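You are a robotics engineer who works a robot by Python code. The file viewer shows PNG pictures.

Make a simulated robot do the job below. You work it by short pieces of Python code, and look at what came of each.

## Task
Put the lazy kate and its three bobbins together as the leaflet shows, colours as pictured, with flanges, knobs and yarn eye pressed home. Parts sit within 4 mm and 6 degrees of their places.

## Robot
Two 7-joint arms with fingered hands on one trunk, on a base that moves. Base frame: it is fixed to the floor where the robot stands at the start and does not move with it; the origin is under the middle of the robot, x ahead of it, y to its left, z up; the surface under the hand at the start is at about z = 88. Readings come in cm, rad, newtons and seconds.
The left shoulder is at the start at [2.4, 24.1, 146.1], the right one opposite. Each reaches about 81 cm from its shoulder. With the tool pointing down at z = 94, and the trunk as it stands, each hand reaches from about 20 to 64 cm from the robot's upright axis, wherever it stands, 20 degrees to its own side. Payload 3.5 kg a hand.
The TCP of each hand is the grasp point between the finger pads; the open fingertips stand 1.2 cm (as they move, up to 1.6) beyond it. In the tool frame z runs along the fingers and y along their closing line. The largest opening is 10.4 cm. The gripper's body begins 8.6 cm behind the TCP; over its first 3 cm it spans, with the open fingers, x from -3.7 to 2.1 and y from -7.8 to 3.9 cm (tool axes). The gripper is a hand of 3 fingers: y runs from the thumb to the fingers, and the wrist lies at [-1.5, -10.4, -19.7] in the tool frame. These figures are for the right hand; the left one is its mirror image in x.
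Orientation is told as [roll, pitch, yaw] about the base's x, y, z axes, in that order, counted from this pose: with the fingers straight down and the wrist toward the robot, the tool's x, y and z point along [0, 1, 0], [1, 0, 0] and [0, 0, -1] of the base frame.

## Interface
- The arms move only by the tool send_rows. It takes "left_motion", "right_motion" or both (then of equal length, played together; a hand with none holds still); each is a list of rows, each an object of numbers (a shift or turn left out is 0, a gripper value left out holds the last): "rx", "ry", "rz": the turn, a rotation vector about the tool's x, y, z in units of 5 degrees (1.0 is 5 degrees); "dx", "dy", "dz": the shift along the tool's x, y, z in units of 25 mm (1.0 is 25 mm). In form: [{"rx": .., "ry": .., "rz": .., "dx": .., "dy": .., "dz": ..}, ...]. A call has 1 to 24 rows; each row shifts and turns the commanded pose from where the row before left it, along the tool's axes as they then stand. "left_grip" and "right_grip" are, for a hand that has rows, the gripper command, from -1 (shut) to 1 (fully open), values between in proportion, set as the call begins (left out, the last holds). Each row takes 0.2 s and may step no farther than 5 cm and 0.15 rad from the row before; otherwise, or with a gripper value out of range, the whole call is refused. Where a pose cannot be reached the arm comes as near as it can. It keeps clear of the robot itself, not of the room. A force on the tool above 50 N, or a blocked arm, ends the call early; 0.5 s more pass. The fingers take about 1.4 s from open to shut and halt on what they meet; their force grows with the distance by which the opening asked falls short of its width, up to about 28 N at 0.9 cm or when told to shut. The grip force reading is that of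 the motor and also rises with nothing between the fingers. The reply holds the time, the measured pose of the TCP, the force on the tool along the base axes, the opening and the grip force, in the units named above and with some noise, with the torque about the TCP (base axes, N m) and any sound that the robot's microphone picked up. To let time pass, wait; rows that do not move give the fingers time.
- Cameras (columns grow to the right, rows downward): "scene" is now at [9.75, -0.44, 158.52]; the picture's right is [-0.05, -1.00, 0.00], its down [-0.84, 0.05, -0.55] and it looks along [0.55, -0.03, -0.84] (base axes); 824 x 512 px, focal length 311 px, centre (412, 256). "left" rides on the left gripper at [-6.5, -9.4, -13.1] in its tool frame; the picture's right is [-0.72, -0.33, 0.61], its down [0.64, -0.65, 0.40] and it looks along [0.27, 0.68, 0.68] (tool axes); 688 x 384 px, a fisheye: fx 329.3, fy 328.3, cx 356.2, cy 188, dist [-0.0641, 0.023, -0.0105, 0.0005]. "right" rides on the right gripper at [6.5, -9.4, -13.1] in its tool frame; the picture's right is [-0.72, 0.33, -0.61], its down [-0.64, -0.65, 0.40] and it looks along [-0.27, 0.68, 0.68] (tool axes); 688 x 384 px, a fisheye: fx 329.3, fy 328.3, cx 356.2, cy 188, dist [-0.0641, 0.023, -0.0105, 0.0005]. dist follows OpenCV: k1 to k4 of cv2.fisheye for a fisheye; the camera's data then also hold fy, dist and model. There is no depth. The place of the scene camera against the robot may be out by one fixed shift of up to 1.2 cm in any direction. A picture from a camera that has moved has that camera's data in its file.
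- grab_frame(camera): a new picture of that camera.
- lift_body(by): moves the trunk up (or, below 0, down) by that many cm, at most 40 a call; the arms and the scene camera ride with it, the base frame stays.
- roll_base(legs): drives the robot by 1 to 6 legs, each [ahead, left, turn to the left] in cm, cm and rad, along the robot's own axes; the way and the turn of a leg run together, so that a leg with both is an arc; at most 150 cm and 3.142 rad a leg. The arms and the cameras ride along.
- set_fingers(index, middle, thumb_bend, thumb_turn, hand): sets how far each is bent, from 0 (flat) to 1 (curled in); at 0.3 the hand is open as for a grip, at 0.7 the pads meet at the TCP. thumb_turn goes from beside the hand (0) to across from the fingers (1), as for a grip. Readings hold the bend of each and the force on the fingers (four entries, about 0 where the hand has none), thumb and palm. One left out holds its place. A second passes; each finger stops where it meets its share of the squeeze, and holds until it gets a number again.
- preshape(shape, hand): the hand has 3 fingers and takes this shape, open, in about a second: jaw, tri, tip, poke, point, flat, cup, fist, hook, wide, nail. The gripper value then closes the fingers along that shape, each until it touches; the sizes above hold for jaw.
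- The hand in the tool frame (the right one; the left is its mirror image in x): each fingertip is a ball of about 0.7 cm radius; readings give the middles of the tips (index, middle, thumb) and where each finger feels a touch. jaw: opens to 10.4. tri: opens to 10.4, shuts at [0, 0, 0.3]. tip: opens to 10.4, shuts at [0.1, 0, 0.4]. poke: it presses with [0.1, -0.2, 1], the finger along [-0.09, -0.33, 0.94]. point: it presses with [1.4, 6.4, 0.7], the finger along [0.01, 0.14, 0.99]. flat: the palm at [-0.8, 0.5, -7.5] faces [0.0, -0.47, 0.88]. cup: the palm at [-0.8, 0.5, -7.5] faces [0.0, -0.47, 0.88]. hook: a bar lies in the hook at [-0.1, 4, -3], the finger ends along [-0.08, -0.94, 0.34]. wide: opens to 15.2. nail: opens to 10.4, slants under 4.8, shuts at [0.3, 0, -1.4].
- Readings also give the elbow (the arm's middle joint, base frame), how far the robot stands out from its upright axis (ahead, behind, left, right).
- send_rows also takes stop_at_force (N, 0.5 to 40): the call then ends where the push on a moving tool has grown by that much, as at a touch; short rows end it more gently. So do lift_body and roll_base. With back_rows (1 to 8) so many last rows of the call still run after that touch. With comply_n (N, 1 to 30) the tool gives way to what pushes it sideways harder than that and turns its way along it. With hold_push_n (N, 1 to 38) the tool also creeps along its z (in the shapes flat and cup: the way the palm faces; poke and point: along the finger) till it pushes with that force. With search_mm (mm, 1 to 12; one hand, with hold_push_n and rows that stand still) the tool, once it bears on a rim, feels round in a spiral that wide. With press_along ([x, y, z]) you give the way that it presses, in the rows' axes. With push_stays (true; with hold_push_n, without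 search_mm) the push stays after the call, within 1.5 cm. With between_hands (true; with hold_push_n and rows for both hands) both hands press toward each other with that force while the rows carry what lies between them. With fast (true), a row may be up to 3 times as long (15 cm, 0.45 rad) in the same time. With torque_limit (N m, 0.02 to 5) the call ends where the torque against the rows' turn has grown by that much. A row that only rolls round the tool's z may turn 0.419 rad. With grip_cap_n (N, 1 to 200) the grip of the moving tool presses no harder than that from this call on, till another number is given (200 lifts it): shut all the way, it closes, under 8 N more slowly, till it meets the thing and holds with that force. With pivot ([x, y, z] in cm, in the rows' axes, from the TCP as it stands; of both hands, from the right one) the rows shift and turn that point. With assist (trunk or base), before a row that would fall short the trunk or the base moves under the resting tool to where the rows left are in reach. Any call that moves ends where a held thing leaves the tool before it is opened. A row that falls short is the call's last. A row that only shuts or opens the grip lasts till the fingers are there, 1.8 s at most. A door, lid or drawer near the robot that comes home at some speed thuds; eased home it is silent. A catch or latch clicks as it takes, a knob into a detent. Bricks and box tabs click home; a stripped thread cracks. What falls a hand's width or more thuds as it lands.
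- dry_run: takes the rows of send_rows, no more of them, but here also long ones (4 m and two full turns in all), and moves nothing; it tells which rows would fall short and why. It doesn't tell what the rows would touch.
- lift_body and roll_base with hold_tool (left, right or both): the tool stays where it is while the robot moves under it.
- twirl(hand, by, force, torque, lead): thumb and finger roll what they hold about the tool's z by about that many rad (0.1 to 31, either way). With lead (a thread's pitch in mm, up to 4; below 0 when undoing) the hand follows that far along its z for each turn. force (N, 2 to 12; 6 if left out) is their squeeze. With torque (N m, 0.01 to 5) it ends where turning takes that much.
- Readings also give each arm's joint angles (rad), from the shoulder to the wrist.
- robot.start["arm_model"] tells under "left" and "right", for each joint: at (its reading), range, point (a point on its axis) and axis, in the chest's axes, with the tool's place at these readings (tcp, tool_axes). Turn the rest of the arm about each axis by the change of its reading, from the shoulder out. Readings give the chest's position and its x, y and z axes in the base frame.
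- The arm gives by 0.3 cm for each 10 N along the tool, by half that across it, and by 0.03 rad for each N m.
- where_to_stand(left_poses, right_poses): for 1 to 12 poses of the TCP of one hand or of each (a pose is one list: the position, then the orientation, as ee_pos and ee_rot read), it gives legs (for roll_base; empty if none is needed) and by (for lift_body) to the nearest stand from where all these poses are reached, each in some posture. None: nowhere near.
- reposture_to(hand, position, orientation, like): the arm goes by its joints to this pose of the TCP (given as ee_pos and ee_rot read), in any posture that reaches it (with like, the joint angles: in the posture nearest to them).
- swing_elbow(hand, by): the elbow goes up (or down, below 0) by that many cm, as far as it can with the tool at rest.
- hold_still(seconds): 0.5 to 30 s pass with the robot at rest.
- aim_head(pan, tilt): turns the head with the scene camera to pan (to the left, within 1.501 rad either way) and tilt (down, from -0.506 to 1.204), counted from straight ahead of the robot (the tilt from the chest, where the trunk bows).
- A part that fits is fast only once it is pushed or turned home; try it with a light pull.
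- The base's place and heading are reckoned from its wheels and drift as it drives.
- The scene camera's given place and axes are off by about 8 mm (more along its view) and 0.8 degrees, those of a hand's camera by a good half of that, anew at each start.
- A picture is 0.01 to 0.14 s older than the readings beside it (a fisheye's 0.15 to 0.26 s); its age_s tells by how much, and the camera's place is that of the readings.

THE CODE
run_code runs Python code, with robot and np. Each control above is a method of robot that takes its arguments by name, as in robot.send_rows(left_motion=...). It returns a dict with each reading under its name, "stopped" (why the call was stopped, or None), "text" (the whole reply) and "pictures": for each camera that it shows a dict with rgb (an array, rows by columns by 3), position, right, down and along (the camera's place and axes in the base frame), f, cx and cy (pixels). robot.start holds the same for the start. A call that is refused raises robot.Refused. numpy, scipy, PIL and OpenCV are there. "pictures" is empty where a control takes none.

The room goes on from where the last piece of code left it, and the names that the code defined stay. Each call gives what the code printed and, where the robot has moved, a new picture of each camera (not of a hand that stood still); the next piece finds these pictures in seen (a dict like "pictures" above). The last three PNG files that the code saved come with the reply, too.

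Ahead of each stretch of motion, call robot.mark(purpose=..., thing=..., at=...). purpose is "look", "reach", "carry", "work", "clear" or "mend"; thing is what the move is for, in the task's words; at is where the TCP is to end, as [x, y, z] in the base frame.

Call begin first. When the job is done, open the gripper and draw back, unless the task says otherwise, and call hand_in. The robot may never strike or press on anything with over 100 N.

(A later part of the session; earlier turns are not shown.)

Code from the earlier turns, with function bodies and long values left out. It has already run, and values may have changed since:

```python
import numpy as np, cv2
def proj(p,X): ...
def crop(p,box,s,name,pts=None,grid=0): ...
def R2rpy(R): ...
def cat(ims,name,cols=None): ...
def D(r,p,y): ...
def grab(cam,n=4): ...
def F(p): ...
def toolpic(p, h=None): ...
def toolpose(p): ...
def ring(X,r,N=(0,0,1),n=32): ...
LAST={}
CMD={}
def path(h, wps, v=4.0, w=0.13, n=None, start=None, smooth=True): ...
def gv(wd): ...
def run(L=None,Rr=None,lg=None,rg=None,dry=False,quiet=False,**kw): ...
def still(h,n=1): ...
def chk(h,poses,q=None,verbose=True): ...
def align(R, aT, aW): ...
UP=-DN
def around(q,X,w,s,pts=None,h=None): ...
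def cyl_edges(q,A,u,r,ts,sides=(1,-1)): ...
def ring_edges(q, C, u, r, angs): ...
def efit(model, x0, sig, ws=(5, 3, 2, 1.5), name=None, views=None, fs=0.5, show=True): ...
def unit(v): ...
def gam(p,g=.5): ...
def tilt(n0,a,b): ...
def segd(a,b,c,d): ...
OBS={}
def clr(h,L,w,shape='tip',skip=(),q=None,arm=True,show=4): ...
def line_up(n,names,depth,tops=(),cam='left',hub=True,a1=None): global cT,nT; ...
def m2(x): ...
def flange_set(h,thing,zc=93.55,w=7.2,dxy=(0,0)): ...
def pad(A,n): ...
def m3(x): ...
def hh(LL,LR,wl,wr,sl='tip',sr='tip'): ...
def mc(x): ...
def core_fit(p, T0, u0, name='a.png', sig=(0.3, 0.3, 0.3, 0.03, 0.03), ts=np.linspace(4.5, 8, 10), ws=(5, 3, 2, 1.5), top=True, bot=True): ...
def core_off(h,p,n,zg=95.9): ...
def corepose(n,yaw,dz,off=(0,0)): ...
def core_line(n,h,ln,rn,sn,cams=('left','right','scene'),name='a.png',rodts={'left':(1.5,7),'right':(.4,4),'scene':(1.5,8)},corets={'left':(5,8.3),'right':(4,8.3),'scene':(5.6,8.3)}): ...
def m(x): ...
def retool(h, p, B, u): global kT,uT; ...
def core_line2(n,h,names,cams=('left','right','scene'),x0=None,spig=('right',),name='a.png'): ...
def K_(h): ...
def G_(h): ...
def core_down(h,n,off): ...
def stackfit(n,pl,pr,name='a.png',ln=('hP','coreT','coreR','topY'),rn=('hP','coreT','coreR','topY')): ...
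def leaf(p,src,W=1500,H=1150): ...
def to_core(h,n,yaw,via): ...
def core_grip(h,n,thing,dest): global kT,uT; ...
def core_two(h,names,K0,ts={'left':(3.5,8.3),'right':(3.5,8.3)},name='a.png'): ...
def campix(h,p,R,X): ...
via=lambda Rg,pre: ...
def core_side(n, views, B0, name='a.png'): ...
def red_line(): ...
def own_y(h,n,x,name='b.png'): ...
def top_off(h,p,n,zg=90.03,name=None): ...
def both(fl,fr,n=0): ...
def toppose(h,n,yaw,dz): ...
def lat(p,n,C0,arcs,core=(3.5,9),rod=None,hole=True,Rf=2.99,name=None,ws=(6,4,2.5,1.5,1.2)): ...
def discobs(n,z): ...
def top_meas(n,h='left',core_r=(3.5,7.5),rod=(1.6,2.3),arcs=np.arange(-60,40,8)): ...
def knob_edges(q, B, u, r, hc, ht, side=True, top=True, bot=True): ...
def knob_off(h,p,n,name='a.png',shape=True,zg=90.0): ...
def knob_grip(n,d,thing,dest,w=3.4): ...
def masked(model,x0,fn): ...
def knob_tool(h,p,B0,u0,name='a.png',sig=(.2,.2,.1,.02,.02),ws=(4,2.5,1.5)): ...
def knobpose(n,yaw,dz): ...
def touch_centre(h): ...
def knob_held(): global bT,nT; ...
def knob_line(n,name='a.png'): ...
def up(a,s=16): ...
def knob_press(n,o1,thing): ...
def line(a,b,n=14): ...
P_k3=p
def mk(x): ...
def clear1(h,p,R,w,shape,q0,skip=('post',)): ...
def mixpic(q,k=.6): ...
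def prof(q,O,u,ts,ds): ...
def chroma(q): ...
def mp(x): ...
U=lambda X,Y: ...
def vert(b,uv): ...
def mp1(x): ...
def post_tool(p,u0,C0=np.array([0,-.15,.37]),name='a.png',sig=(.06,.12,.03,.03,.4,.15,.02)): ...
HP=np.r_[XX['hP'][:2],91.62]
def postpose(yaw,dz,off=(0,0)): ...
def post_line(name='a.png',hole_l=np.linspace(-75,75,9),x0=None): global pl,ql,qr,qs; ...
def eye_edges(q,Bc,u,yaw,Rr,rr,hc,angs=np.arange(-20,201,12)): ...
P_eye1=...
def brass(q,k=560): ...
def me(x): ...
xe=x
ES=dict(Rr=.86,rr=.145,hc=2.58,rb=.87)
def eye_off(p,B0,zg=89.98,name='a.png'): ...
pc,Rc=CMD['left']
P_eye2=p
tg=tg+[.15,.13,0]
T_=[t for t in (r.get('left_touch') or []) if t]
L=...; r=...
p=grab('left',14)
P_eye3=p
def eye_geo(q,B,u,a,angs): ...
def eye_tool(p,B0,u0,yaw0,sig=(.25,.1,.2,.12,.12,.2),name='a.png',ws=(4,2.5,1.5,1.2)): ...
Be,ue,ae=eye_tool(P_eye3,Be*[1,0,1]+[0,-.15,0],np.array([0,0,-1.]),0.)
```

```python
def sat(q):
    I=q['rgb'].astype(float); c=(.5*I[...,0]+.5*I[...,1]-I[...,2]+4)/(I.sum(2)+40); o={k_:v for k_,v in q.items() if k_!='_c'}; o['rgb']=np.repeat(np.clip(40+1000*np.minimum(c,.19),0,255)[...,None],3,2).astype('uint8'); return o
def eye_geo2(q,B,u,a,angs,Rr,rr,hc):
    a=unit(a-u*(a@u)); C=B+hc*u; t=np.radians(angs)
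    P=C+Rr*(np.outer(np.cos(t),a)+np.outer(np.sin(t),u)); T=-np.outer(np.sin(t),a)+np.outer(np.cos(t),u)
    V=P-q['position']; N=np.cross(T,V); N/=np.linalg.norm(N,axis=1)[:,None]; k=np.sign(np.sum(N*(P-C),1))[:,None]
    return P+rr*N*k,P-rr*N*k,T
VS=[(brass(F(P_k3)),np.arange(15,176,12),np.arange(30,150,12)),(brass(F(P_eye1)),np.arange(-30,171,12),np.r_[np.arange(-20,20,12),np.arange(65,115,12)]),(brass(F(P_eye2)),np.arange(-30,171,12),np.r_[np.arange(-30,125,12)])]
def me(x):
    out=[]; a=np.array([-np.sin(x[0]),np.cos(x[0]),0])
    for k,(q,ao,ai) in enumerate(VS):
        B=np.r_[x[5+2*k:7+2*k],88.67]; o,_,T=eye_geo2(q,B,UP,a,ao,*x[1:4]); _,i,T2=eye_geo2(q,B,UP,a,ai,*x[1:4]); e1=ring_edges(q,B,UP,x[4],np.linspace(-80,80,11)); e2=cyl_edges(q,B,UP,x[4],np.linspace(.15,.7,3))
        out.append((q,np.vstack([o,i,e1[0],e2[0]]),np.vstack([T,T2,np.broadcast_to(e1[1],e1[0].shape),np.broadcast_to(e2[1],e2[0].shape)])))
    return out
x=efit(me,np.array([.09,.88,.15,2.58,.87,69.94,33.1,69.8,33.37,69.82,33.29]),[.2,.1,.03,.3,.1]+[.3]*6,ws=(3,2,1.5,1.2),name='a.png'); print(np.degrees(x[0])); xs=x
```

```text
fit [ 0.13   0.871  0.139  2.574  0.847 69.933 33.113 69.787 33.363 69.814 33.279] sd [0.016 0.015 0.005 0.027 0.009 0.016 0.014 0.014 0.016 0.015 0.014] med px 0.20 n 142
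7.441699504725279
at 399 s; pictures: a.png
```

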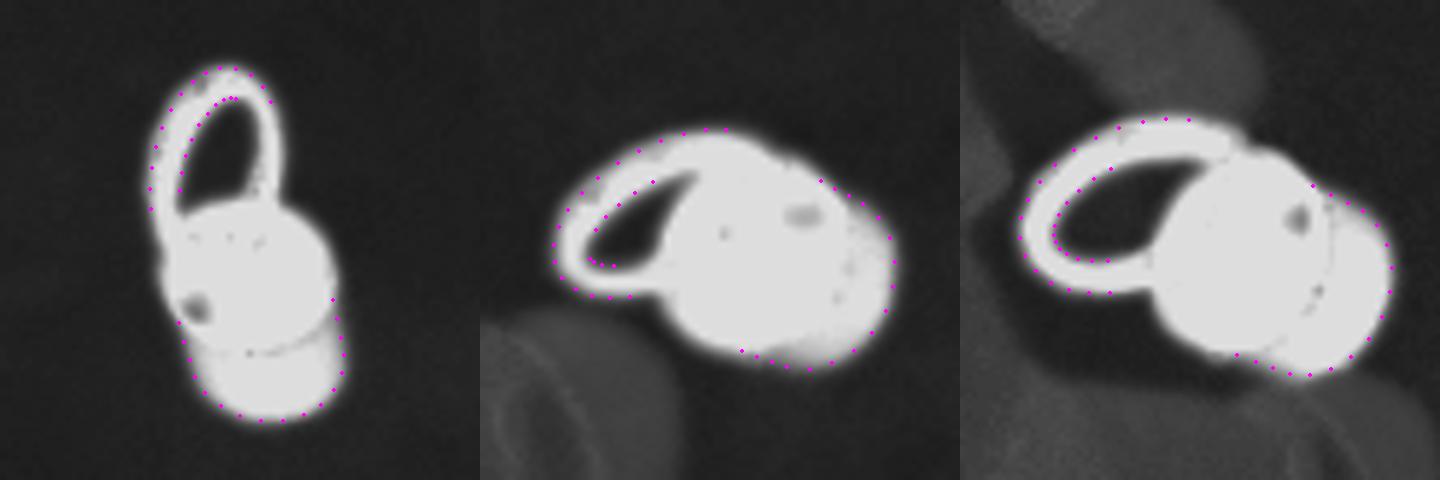

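```python
ES=dict(Rr=.87,rr=.14,hc=2.575,rb=.85)
qr=F(grab('right',20)); qs=F(grab('scene',20)); P_pfR,P_pfS=qr,qs; crr,css=chroma(qr),chroma(qs)
def bas(q,X):
    v=unit(X-q['position']); a=unit(np.cross(v,UP)); return a,np.cross(a,v)
BR,BS=bas(qr,HP),bas(qs,HP); dr=.12*BR[0]+.14*BR[1]; dsn=-.02*BS[0]
def mpp(x):
    u=tilt(UP,x[0],x[1]); O=HP+[0,0,x[2]]-2*u; E=O+12*u
    return [(crr,*cyl_edges(crr,O+dr,u,.7+x[3],np.linspace(7.8,10.7,8))),(crr,*cyl_edges(crr,O+dr,u,.5+x[3],np.linspace(11.3,11.8,3))),(crr,*ring_edges(crr,E+dr,u,.48+x[3],180+np.linspace(-70,70,7))),
            (css,*cyl_edges(css,O+dsn,u,.7+x[4],np.linspace(6.5,10.7,8))),(css,*ring_edges(css,E+dsn,u,.48+x[4],180+np.linspace(-80,80,7)))]
x=efit(mpp,np.zeros(5),[.03,.03,.4,.08,.08],ws=(3,2,1.5,1.2),name='a.png'); u=tilt(UP,x[0],x[1]); PT=HP+[0,0,x[2]]+10*u; print('post u',u,'top',PT); uPost=u
```

```text
fit [ 0.004 -0.017  0.028 -0.039 -0.139] sd [0.002 0.004 0.039 0.017 0.025] med px 0.18 n 56
post u [ 0.004 -0.017  1.   ] top [ 58.801 -14.769 101.646]
at 399 s; pictures: a.png
```

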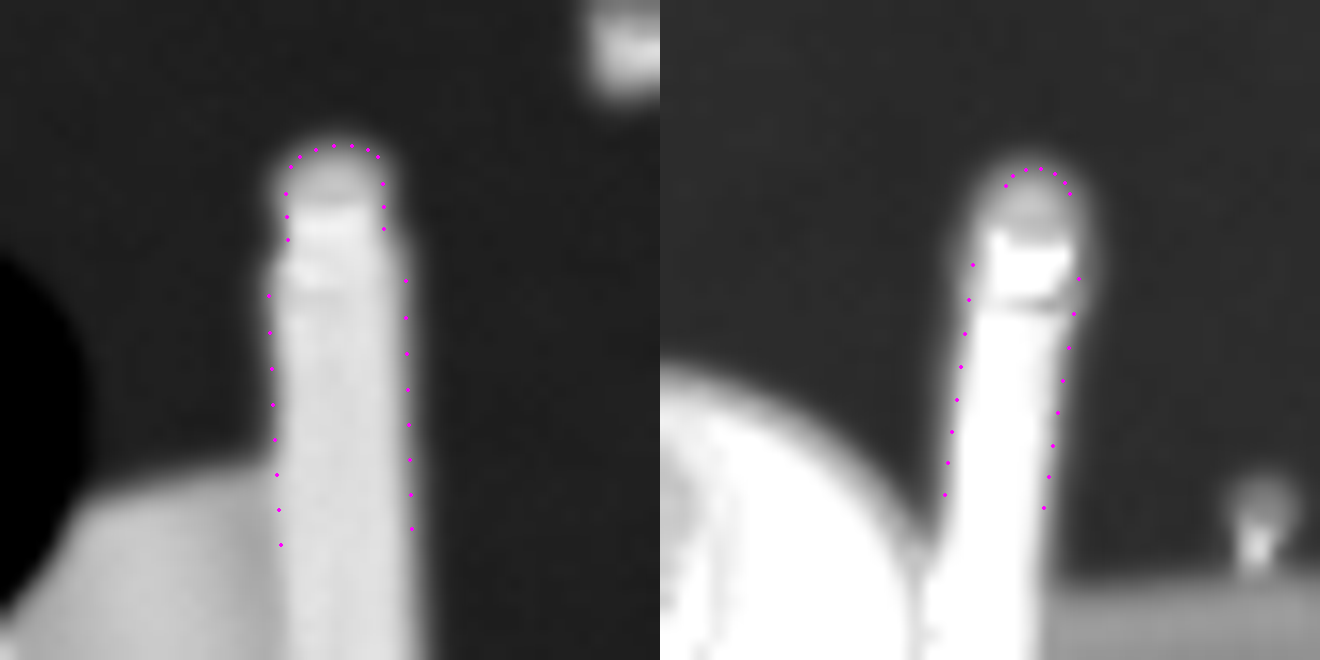

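```python
bE=np.array([-.23,-.12,1.25]); uE=unit(np.array([-.015,.025,-1.]))
def eyepose(dz,yaw=5.0):
    Rp=align(D(0,0,yaw),uE,unit(UP+.6*(uPost-UP))); return PT+[0,0,dz]-Rp@bE,Rp
pf,Rf=eyepose(.65); print(pf,R2rpy(Rf)*57.3); pc,Rc=CMD['left']
W=[(pc+[-.6,-3,3.5],Rc),(np.array([66.5,12,104.]),D(-1,0,4.5)),(np.array([63,-6,107.]),Rf),(pf+[1.2,1.5,2.6],Rf),(pf+[.1,.1,.9],Rf),(pf,Rf)]
L=path('left',W,v=3.3); print(len(L)); OBS.pop('eye',None)
clr('left',L,1.3,'tip',show=6); chk('left',L); r=run(L,dry=True)
```

```text
[ 58.871 -14.526 103.548] [-0.274 -1.343  4.99 ]
18
left 18 [((0.8, 'thb2', 17), 'post'), ((2.1, 'thb1', 17), 'thL4'), ((2.3, 'thb1', 17), 'thM2'), ((2.5, 'thb1', 17), 'thL5'), ((2.5, 'thb1', 17), 'thM3'), ((2.6, 'thb1', 17), 'thL3')]
[70.  32.2 94.4] [0. 0. 4.] err 0.00 mg 1.14 [ 1.01  0.96 -1.09  1.37  0.95 -0.86  0.5 ] elbow [ 32.  39. 119.]
[69.5 30.1 96.6] [-0. -0.  4.] err 0.00 mg 1.04 [ 1.02  0.97 -1.07  1.48  0.91 -0.95  0.58] elbow [ 32.  39. 119.]
[69.1 27.6 98.3] [-0. -0.  4.] err 0.00 mg 0.95 [ 1.04  0.96 -1.06  1.57  0.87 -1.02  0.66] elbow [ 33.  39. 119.]
[68.6 24.8 99.7] [-0. -0.  4.] err 0.00 mg 0.87 [ 1.06  0.95 -1.07  1.65  0.83 -1.1   0.74] elbow [ 33.  38. 119.]
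[ 68.1  21.8 101. ] [-0. -0.  4.] err 0.00 mg 0.80 [ 1.1   0.92 -1.1   1.72  0.81 -1.17  0.83] elbow [ 34.  38. 120.]
[ 67.6  18.7 102.1] [-1. -0.  4.] err 0.00 mg 0.74 [ 1.16  0.88 -1.15  1.77  0.79 -1.23  0.92] elbow [ 35.  37. 120.]
[ 67.1  15.6 103.1] [-1. -0.  4.] err 0.00 mg 0.69 [ 1.22  0.84 -1.22  1.82  0.78 -1.29  1.01] elbow [ 37.  36. 121.]
[ 66.6  12.5 103.9] [-1. -0.  4.] err 0.00 mg 0.66 [ 1.29  0.79 -1.29  1.85  0.78 -1.34  1.1 ] elbow [ 38.  35. 122.]
[ 66.1   9.5 104.6] [-1. -0.  5.] err 0.00 mg 0.63 [ 1.36  0.73 -1.36  1.87  0.78 -1.38  1.2 ] elbow [ 40.  34. 123.]
[ 65.6   6.4 105.3] [-1. -0.  5.] err 0.00 mg 0.60 [ 1.43  0.66 -1.44  1.88  0.79 -1.41  1.29] elbow [ 41.  32. 124.]
[ 65.    3.3 106. ] [-1. -1.  5.] err 0.00 mg 0.57 [ 1.5   0.57 -1.51  1.88  0.81 -1.44  1.38] elbow [ 43.  30. 125.]
[ 64.4   0.1 106.5] [-1. -1.  5.] err 0.00 mg 0.55 [ 1.56  0.48 -1.57  1.86  0.84 -1.46  1.47] elbow [ 44.  27. 127.]
[ 63.8  -3.  106.9] [-0. -1.  5.] err 0.00 mg 0.53 [ 1.61  0.39 -1.62  1.84  0.86 -1.48  1.54] elbow [ 45.  25. 128.]
[ 63.  -6. 107.] [-0. -1.  5.] err 0.00 mg 0.52 [ 1.65  0.3  -1.66  1.8   0.89 -1.49  1.61] elbow [ 46.  22. 129.]
[ 61.9  -9.2 106.8] [-0. -1.  5.] err 0.00 mg 0.50 [ 1.67  0.2  -1.69  1.77  0.91 -1.5   1.68] elbow [ 47.  19. 129.]
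[ 60.6 -12.1 106.4] [-0. -1.  5.] err 0.00 mg 0.49 [ 1.68  0.1  -1.71  1.73  0.92 -1.52  1.74] elbow [ 47.  16. 130.]
[ 59.1 -14.3 104.9] [-0. -1.  5.] err 0.00 mg 0.43 [ 1.65  0.03 -1.73  1.71  0.9  -1.54  1.79] elbow [ 47.  14. 129.]
[ 58.9 -14.5 103.5] [-0. -1.  5.] err 0.00 mg 0.42 [ 1.61  0.02 -1.73  1.7   0.86 -1.55  1.8 ] elbow [ 47.  14. 127.]
dry 18 every row is in reach
left fingertips at the last pose, as now bent (base frame): [[59.8, -14.5, 103.3], [58.1, -13.6, 109.3], [57.1, -14.6, 103.3]]
at 399 s; pictures: scene
```

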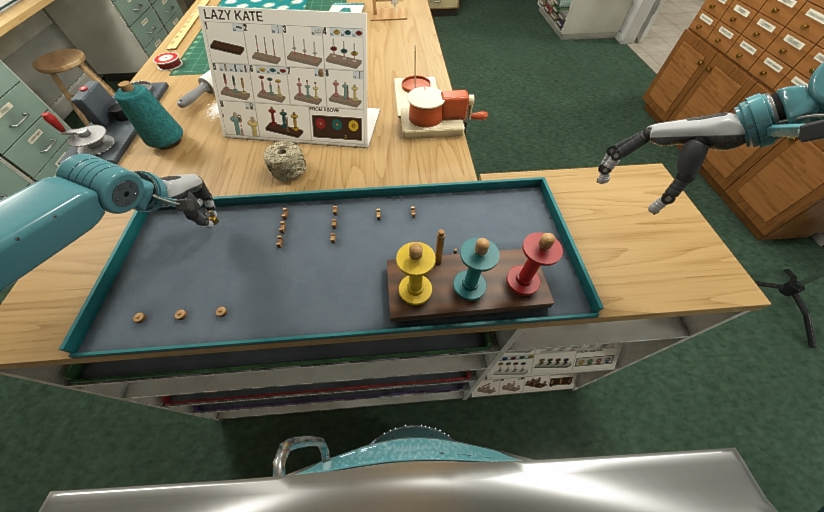

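```python
r=run(L+[L[-1]]*4,quiet=True); print(r['stopped'],r['left_ee_pos'],np.array(r['left_ee_rot'])*57.3,r['left_elbow'],r['left_joint angles'],r.get('left_touch'),r['left_finger forces'])
pl=grab('left',14); ql,qr,qs=F(pl),F(grab('right',20)),F(grab('scene',16))
crop(gam(pl,.7),(310,205,440,310),8,'a.png'); around(gam(qr,.7),PT+[0,0,1],30,14).save('b.png'); around(gam(qs,.7),PT,30,11).save('c.png')
```

```text
None [58.5, -14.59, 103.71] [-0.63  -1.547  5.157] [45.37, 13.96, 118.72] [1.285, 0.024, -1.408, 1.716, 0.545, -1.778, 1.539] [[-0.22, 0.64, 0.28], None, [-0.22, -0.94, 0.2]] [8.5, 0.1, 0.1, 0.0, 8.7, 0.0]
at 404 s; pictures: scene, left, a.png, b.png, c.png
```

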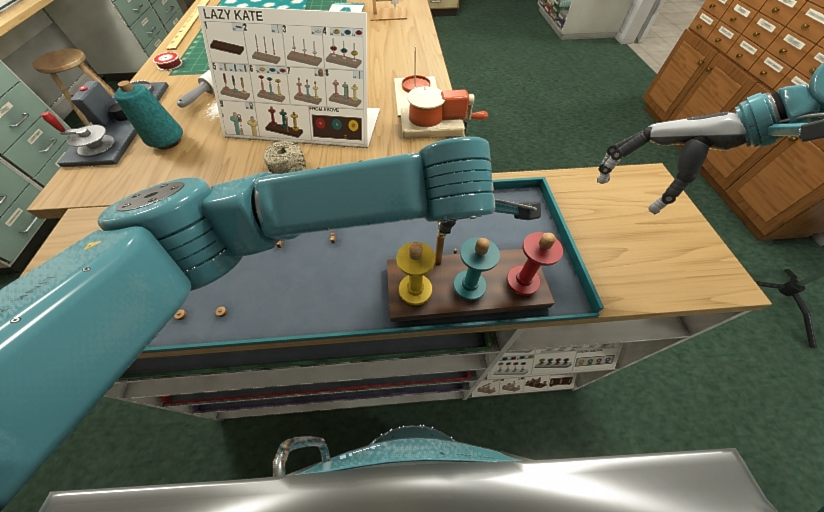

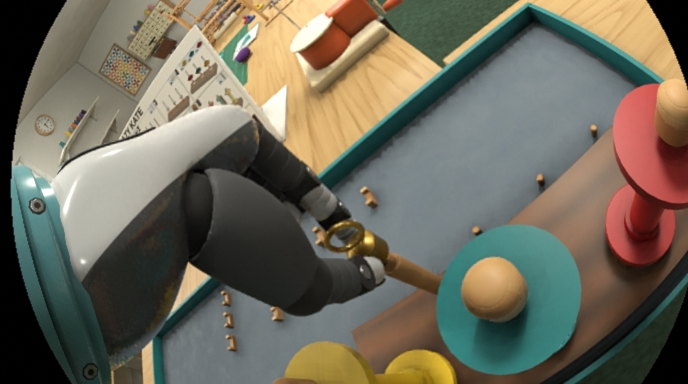

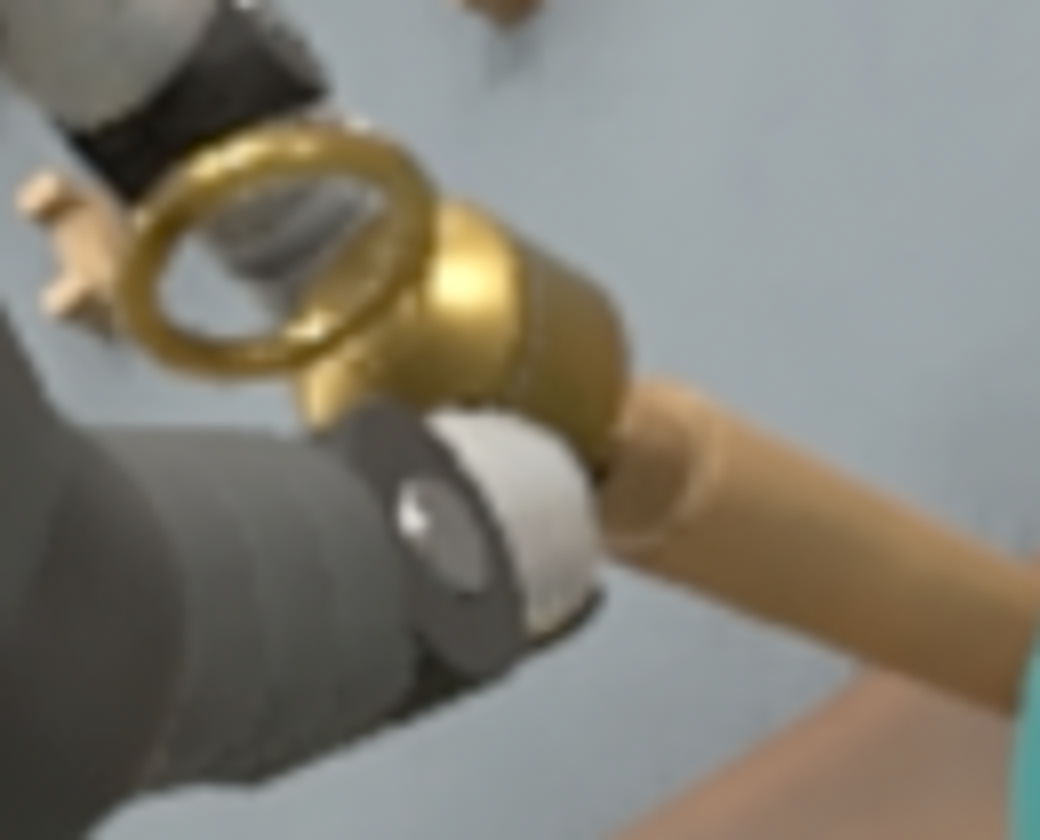

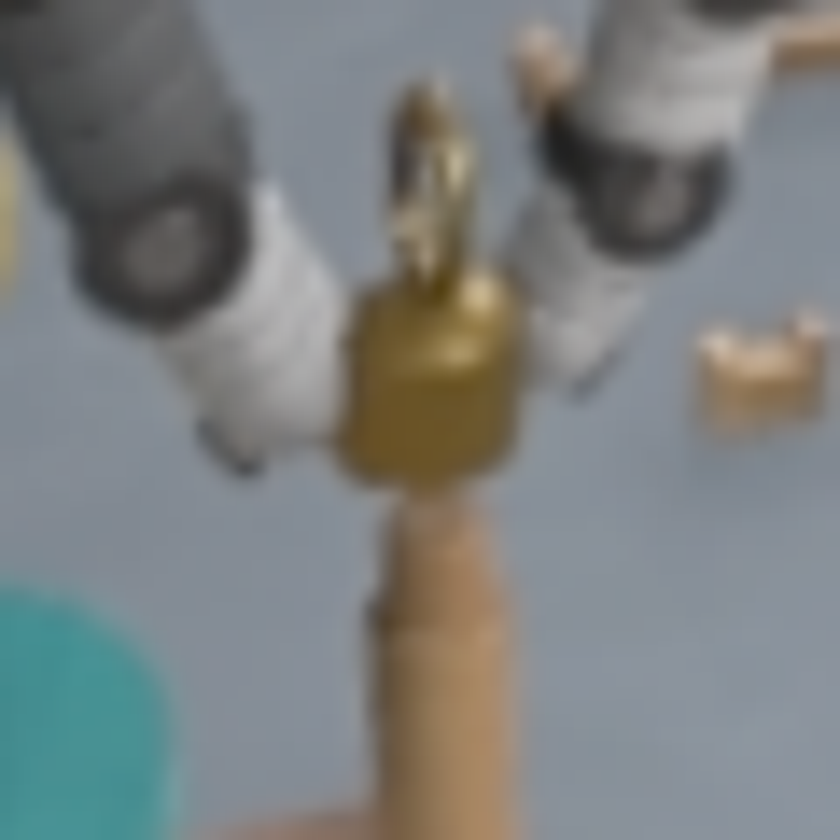

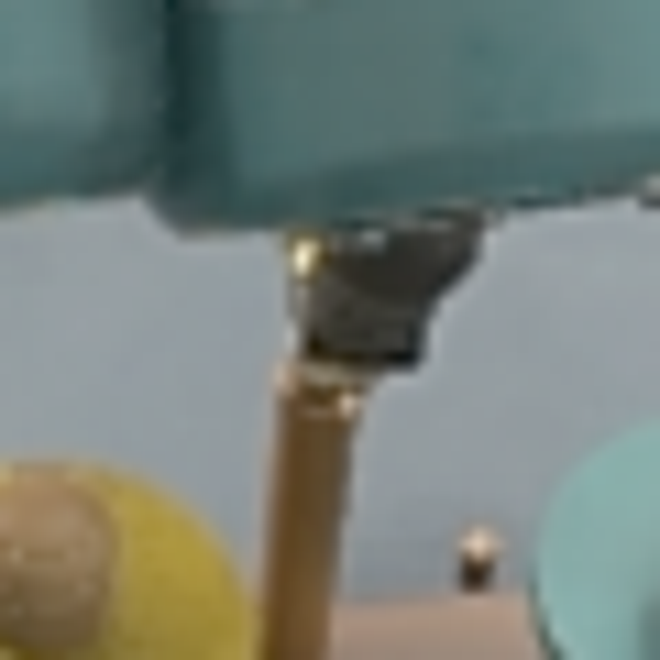

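```python
def eye_line(name='a.png',ringR=True):
    global pl,ql,qr
    pl=grab('left',14); ql,qr=F(pl),F(grab('right',20)); pt,Rt=toolpose(pl); B0=pt+Rt@bE; u0=Rt@uE; y0=np.arctan2(-Rt[0,0],Rt[1,0])
    bl,br=brass(ql),brass(qr); BR=bas(qr,PT); print('by hand',B0-PT,u0,np.degrees(y0))
    def geo(x): return B0+x[:3],tilt(u0,x[3],x[4]),np.array([-np.sin(y0+x[5]),np.cos(y0+x[5]),0]),PT+x[6:9]
    def m(x):
        B,u,a,T=geo(x); dr=x[9]*BR[0]+x[10]*BR[1]; up=tilt(uPost,x[11],x[12])
        o,_,T1=eye_geo2(ql,B,u,a,np.arange(-30,171,10),ES['Rr'],ES['rr'],ES['hc']); _,i,T2=eye_geo2(ql,B,u,a,np.arange(-20,141,10),ES['Rr'],ES['rr'],ES['hc'])
        oR,_,TR=eye_geo2(qr,B+dr,u,a,np.r_[np.arange(-20,61,16),np.arange(150,215,16),110,125],ES['Rr'],ES['rr']+x[13],ES['hc'])
        return [(bl,np.vstack([o,i]),np.vstack([T1,T2])),(bl,*ring_edges(bl,B,u,ES['rb'],np.linspace(-85,85,15))),(bl,*cyl_edges(bl,B,u,ES['rb'],np.linspace(.1,.8,5))),
                (bl,*cyl_edges(bl,T,-up,.7,np.linspace(1.3,5.5,10))),(ql,*ring_edges(ql,T-up,up,.5,np.linspace(-60,60,7))),
                (br,*cyl_edges(br,B+dr,u,ES['rb']+x[13],np.linspace(.1,1.0,5))),(br,*ring_edges(br,B+dr,u,ES['rb']+x[13],np.r_[-75,-60,-45,45,60,75])),(br,oR,TR),(br,*cyl_edges(br,T+dr,-up,.7+x[13],np.linspace(1.2,3.5,6)))]
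    x0=np.zeros(14); x0[9:11]=[.12,.14]
    vis=lambda q,uv:((uv[:,1]<252)|(uv[:,0]>385))&(uv[:,0]<436) if q['cam']=='left' else np.ones(len(uv),bool)
    x=efit(masked(m,x0,vis),x0,[.12,.15,.12,.06,.06,.12,.3,.3,.12,.25,.25,.008,.008,.04],ws=(4,2.5,1.5,1.2),name=name)
    B,u,a,T=geo(x); print('eye - pin',B-T,'u',u,'yaw',np.degrees(y0+x[5]),'B tool',Rt.T@(B-pt),'u tool',Rt.T@u); return B-T,u,np.degrees(y0+x[5])
oe,ue,ye=eye_line()
```

```text
by hand [-0.175 -0.059  0.705] [-0.    -0.005  1.   ] 5.044820692013452
fit [ 0.482  0.099 -0.721  0.029  0.184  0.043  0.369  0.3   -0.78  -0.207  0.643 -0.003  0.014 -0.062] sd [0.09  0.055 0.136 0.018 0.024 0.022 0.103 0.085 0.191 0.089 0.095 0.009 0.01  0.016] med px 0.22 n 109
eye - pin [-0.062 -0.26   0.765] u [0.028 0.176 0.984] yaw 7.489918039797157 B tool [-0.167  0.35   1.982] u tool [ 0.163  0.069 -0.984]
at 404 s; pictures: a.png
```

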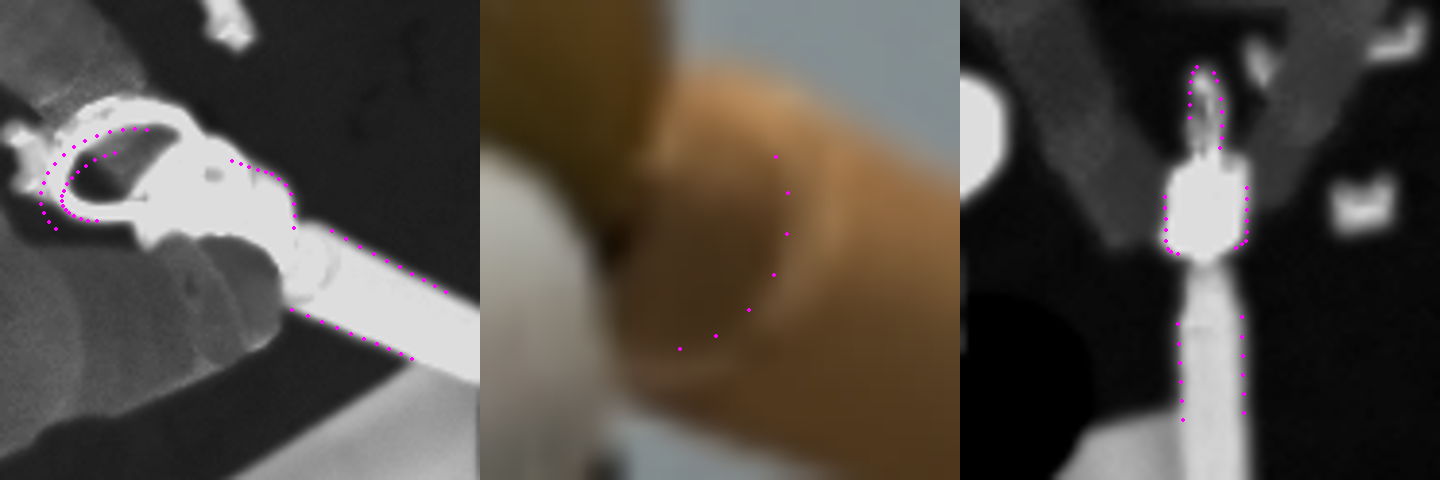

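```python
def eye_tool(p,B0,u0,yaw0,sig=(.25,.1,.2,.12,.12,.2),name='a.png',ws=(3,2,1.5,1.2),mask=lambda uv:((uv[:,1]<252)|(uv[:,0]>385))):
    qt=toolpic(p); qb=brass(qt)
    def geo(x): return x[:3],unit(u0+[x[3],x[4],0]),np.array([np.cos(x[5]),np.sin(x[5]),0])
    def m(x):
        B,u,a=geo(x); o,_,T=eye_geo2(qb,B,u,a,np.arange(-30,171,10),ES['Rr'],ES['rr'],ES['hc']); _,i2,T2=eye_geo2(qb,B,u,a,np.arange(-20,141,10),ES['Rr'],ES['rr'],ES['hc'])
        return [(qb,np.vstack([o,i2]),np.vstack([T,T2])),(qb,*ring_edges(qb,B,u,ES['rb'],np.linspace(-85,85,15))),(qb,*cyl_edges(qb,B,u,ES['rb'],np.linspace(.1,.8,5)))]
    x0=np.r_[B0,0,0,yaw0]
    x=efit(masked(m,x0,lambda q,uv:mask(uv)),x0,sig,ws=ws,name=name); B,u,a=geo(x)
    pp=np.vstack([proj(qt,P_) for _,P_,T_ in m(x)]+[proj(qt,ring(B+1.2*u,ES['rb']+.03,u))]); crop(gam(qt,.7),(312,212,398,277),11,'b.png',pts=pp)
    print('B',B,'u',u,'ring yaw in tool',np.degrees(x[5])); return B,u,unit(a-u*(a@u))
Bn,un,an=eye_tool(pl,np.array([-.36,-.06,1.17]),unit(np.array([-.04,.05,-1.])),0.05)
Bn,un,an=eye_tool(pl,Bn,un,np.arctan2(an[1],an[0]))
print(LAST['left_fingertips'],LAST['left_touch'])
```

```text
fit [-0.397 -0.068  1.172  0.008 -0.007 -0.053] sd [0.037 0.068 0.101 0.012 0.015 0.02 ] med px 0.17 n 56
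B [-0.397 -0.068  1.172] u [-0.032  0.043 -0.999] ring yaw in tool -3.0245696448754296
fit [-0.401 -0.076  1.164 -0.     0.001 -0.052] sd [0.037 0.068 0.101 0.012 0.015 0.021] med px 0.19 n 56
B [-0.401 -0.076  1.164] u [-0.032  0.044 -0.999] ring yaw in tool -3.0020283419762905
[[-0.04, 1.09, 0.39], [0.93, -0.25, -5.94], [-0.09, -1.41, 0.34]] [[-0.22, 0.64, 0.28], None, [-0.22, -0.94, 0.2]]
at 404 s; pictures: a.png, b.png
```

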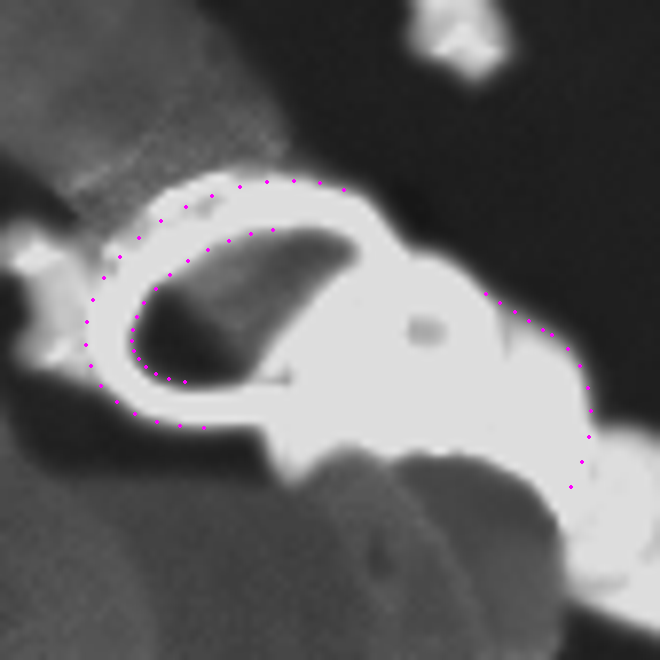

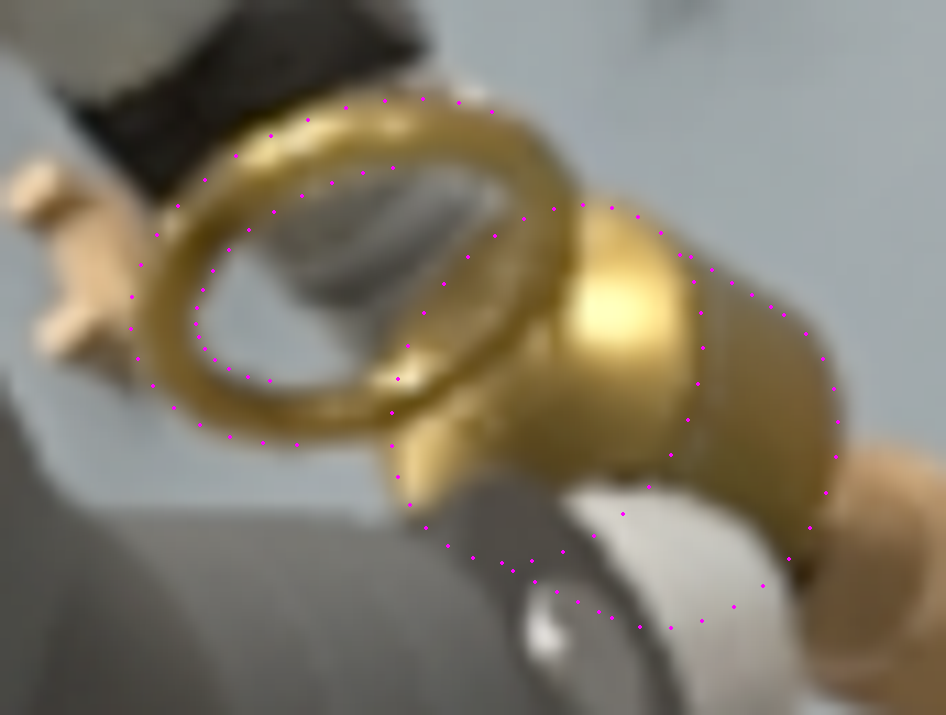

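```python
bE=np.array([-.41,-.1,1.14]); uE=unit(np.array([-.03,.04,-1.]))
oe,ue,ye=eye_line()
```

```text
by hand [-0.143 -0.235  0.818] [ 0.016 -0.019  1.   ] 5.044820692013452
fit [ 0.047  0.028 -0.071  0.009  0.004  0.056 -0.005  0.021 -0.115  0.123  0.225 -0.004  0.008 -0.075] sd [0.067 0.041 0.09  0.011 0.012 0.019 0.078 0.065 0.141 0.063 0.068 0.012 0.011 0.014] med px 0.19 n 130
eye - pin [-0.091 -0.228  0.862] u [ 0.025 -0.015  1.   ] yaw 8.279835760324852 B tool [-0.385 -0.053  1.212] u tool [-0.027  0.05  -0.998]
at 404 s; pictures: a.png
```

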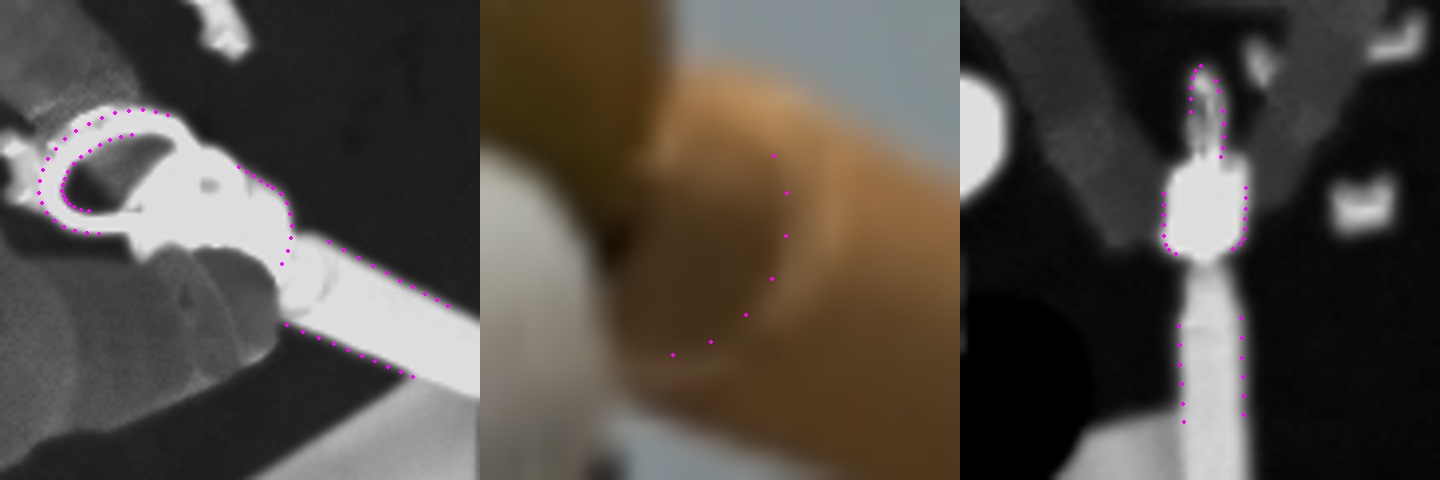

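```python
from scipy.spatial.transform import Rotation as Rot_
pc,Rc=CMD['left']; dR=Rot_.from_euler('xyz',[0,-.7,-1.4],degrees=True).as_matrix(); R1=dR@Rc
p1=pc+Rc@bE-R1@bE+[.02,.2,-.45]
r=run([(p1,R1)]*4,quiet=True); print(r['stopped'],r['left_ee_pos'],r.get('left_touch'),r['left_finger forces'])
oe,ue,ye=eye_line()
cat([crop(gam(pl,.7),(310,205,440,310),5,None),around(gam(qr,.7),PT+[0,0,1],24,11)],'b.png',cols=2)
```

```text
None [58.71, -14.35, 103.25] [[-0.18, 0.67, 0.31], None, [-0.29, -0.94, 0.21]] [8.5, 0.1, 0.1, 0.0, 8.7, 0.1]
by hand [-0.146  0.171  0.324] [ 0.    -0.018  1.   ] 3.7022878217674147
fit [ 0.031  0.016 -0.02   0.003 -0.001  0.044 -0.101  0.154 -0.063  0.241  0.09  -0.003  0.011 -0.077] sd [0.057 0.032 0.069 0.011 0.011 0.018 0.062 0.049 0.104 0.052 0.063 0.01  0.01  0.014] med px 0.17 n 124
eye - pin [-0.014  0.033  0.368] u [ 0.003 -0.019  1.   ] yaw 6.218249706440902 B tool [-0.396 -0.069  1.161] u tool [-0.031  0.043 -0.999]
at 405 s; pictures: scene, left, a.png, b.png
```

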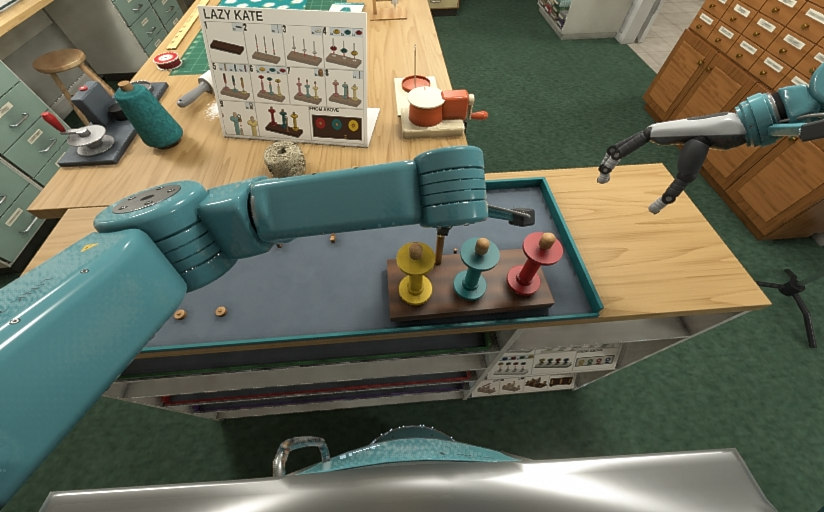

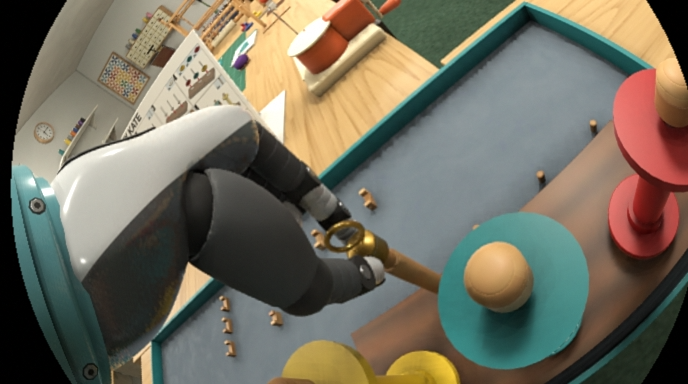

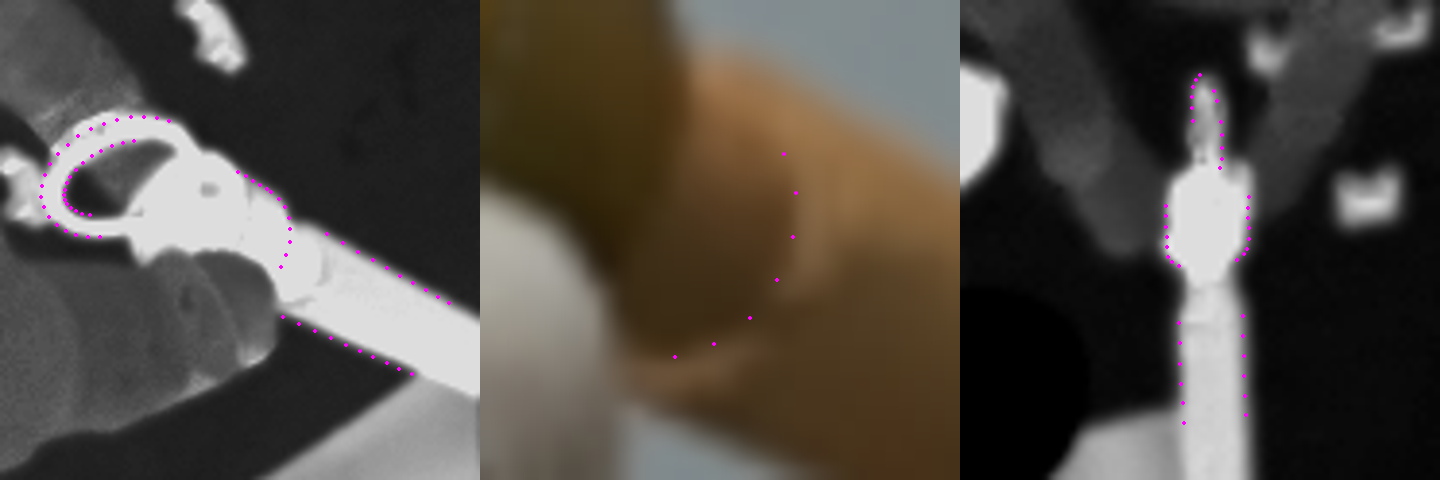

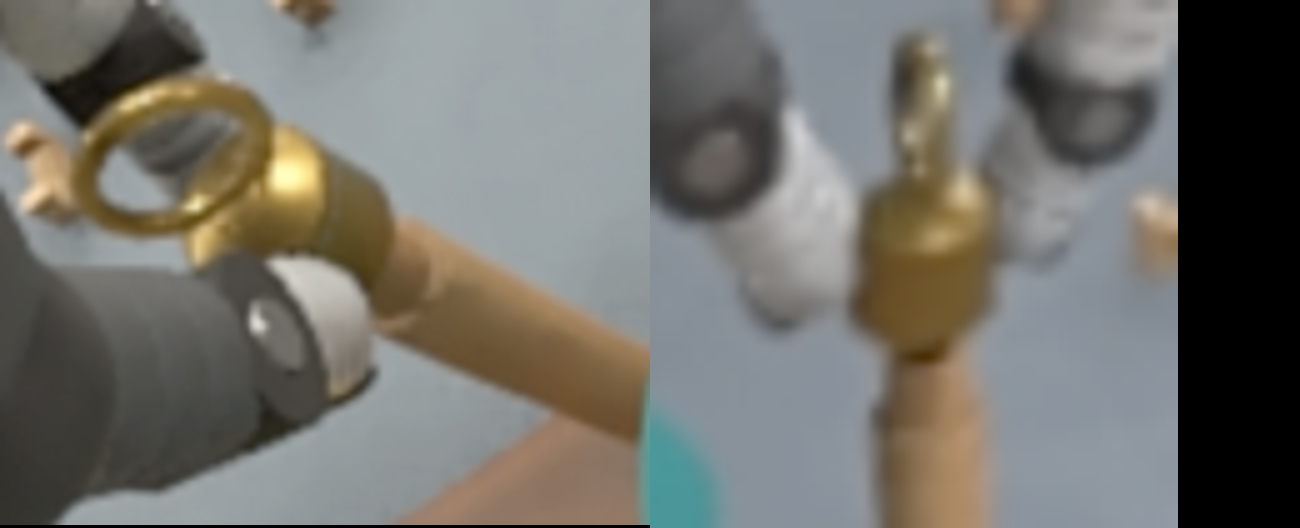

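```python
pc,Rc=CMD['left']; print(pc)
robot.mark(purpose='work',thing='yarn eye',at=list(np.array(LAST['left_ee_pos'])-[0,0,1.37]))
r=run(path('left',[(pc+[-.04,-.02,-2.1],Rc)],v=.3),stop_at_force=3.0)
pl=grab('left',14); qr=F(grab('right',20)); pt,Rt=toolpose(pl); print(pt+Rt@bE-PT)
cat([crop(gam(pl,.7),(310,205,440,310),5,None),around(gam(qr,.7),PT+[0,0,1],24,11)],'b.png',cols=2)
```

```text
[ 58.887 -14.327 103.098]
t 406.9 stopped stopped in row 9 (left hand): the force on the tool changed by as much as was asked; the commanded pose now lies on the row's line, as far along as the tool got
 left pos [58.51, -14.34, 101.86] rpy [-0.6 -2.5  3.8] F [0.4, -0.4, 0.4] T [-0.03, 0.0, 0.01] w 1.21 gf 9.4 ff [9.5, 0.1, 0.0, 0.0, 9.4, 0.0]
 left_touch: [[-0.21, 0.71, 0.3], None, [-0.27, -1.0, 0.15]]
 left joints allow a turn about the tool's z of: [2.793, -1.222]
 stopped in row 9 (left hand): the force on the tool changed by as much as was asked; the commanded pose now lies on the row's line, as far along as the tool got
[-0.192 -0.07  -1.106]
at 407 s; pictures: scene, left, b.png
```

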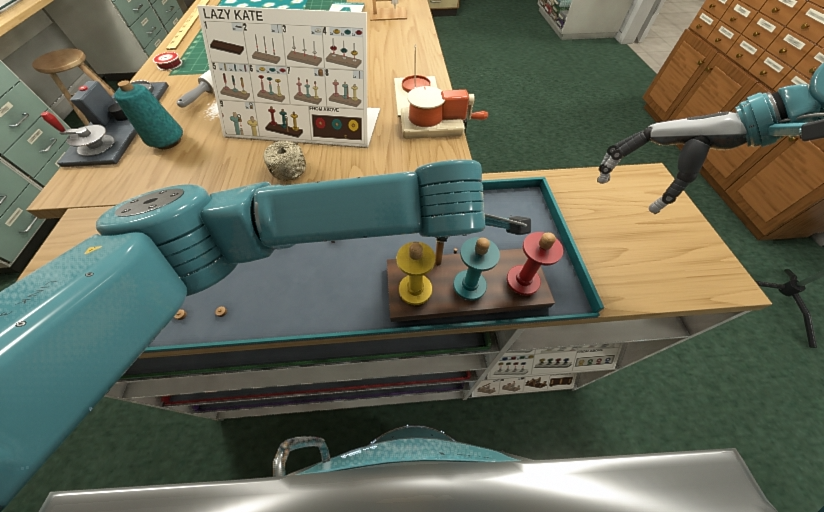

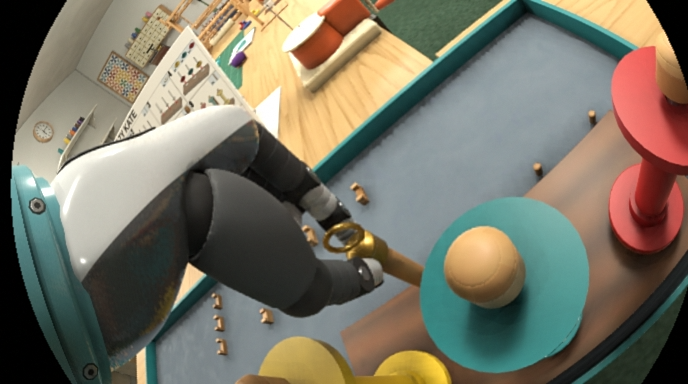

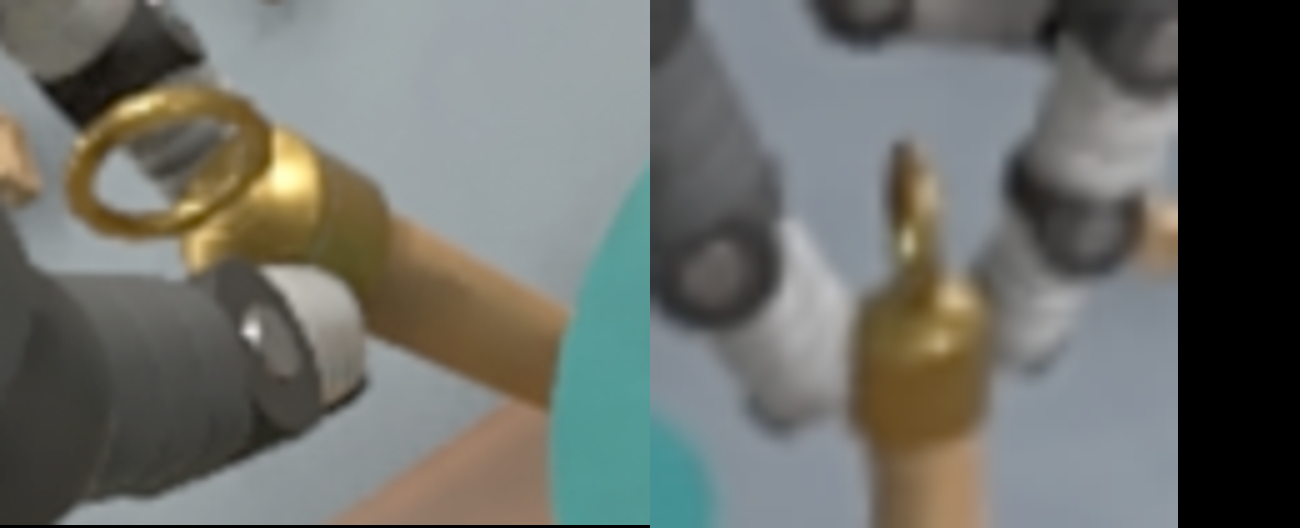

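```python
print([l for l in r['text'].splitlines() if 'heard' in l])
r=run(still('left',5),hold_push_n=10); print([l for l in r['text'].splitlines() if 'heard' in l or 'push' in l]); print(r['left_fingertips'])
pl=grab('left',14); qr=F(grab('right',20)); pt,Rt=toolpose(pl); print(pt+Rt@bE-PT)
cat([crop(gam(pl,.7),(310,205,440,310),5,None),around(gam(qr,.7),PT+[0,0,1],24,11)],'b.png',cols=2)
```

```text
[]
t 408.1 stopped None
 left pos [58.71, -14.28, 101.16] rpy [-0.9 -2.7  3.7] F [-0.6, 1.1, 8.3] T [-0.04, 0.0, 0.01] w 1.01 gf 9.9 ff [8.8, 0.0, 0.1, 0.0, 9.1, 0.0]
 left_mean force: [-0.19, 0.86, 5.18]
 left_touch: [[-0.23, 0.52, 0.38], None, [-0.35, -0.79, 0.22]]
 right_mean force: [0.1, 0.13, -0.06]
 left joints allow a turn about the tool's z of: [2.793, -1.222]
[]
[[-0.08, 0.85, 0.45], [0.94, -0.17, -5.84], [-0.19, -1.28, 0.16]]
[-0.181  0.061 -1.676]
at 408 s; pictures: scene, left, b.png
```

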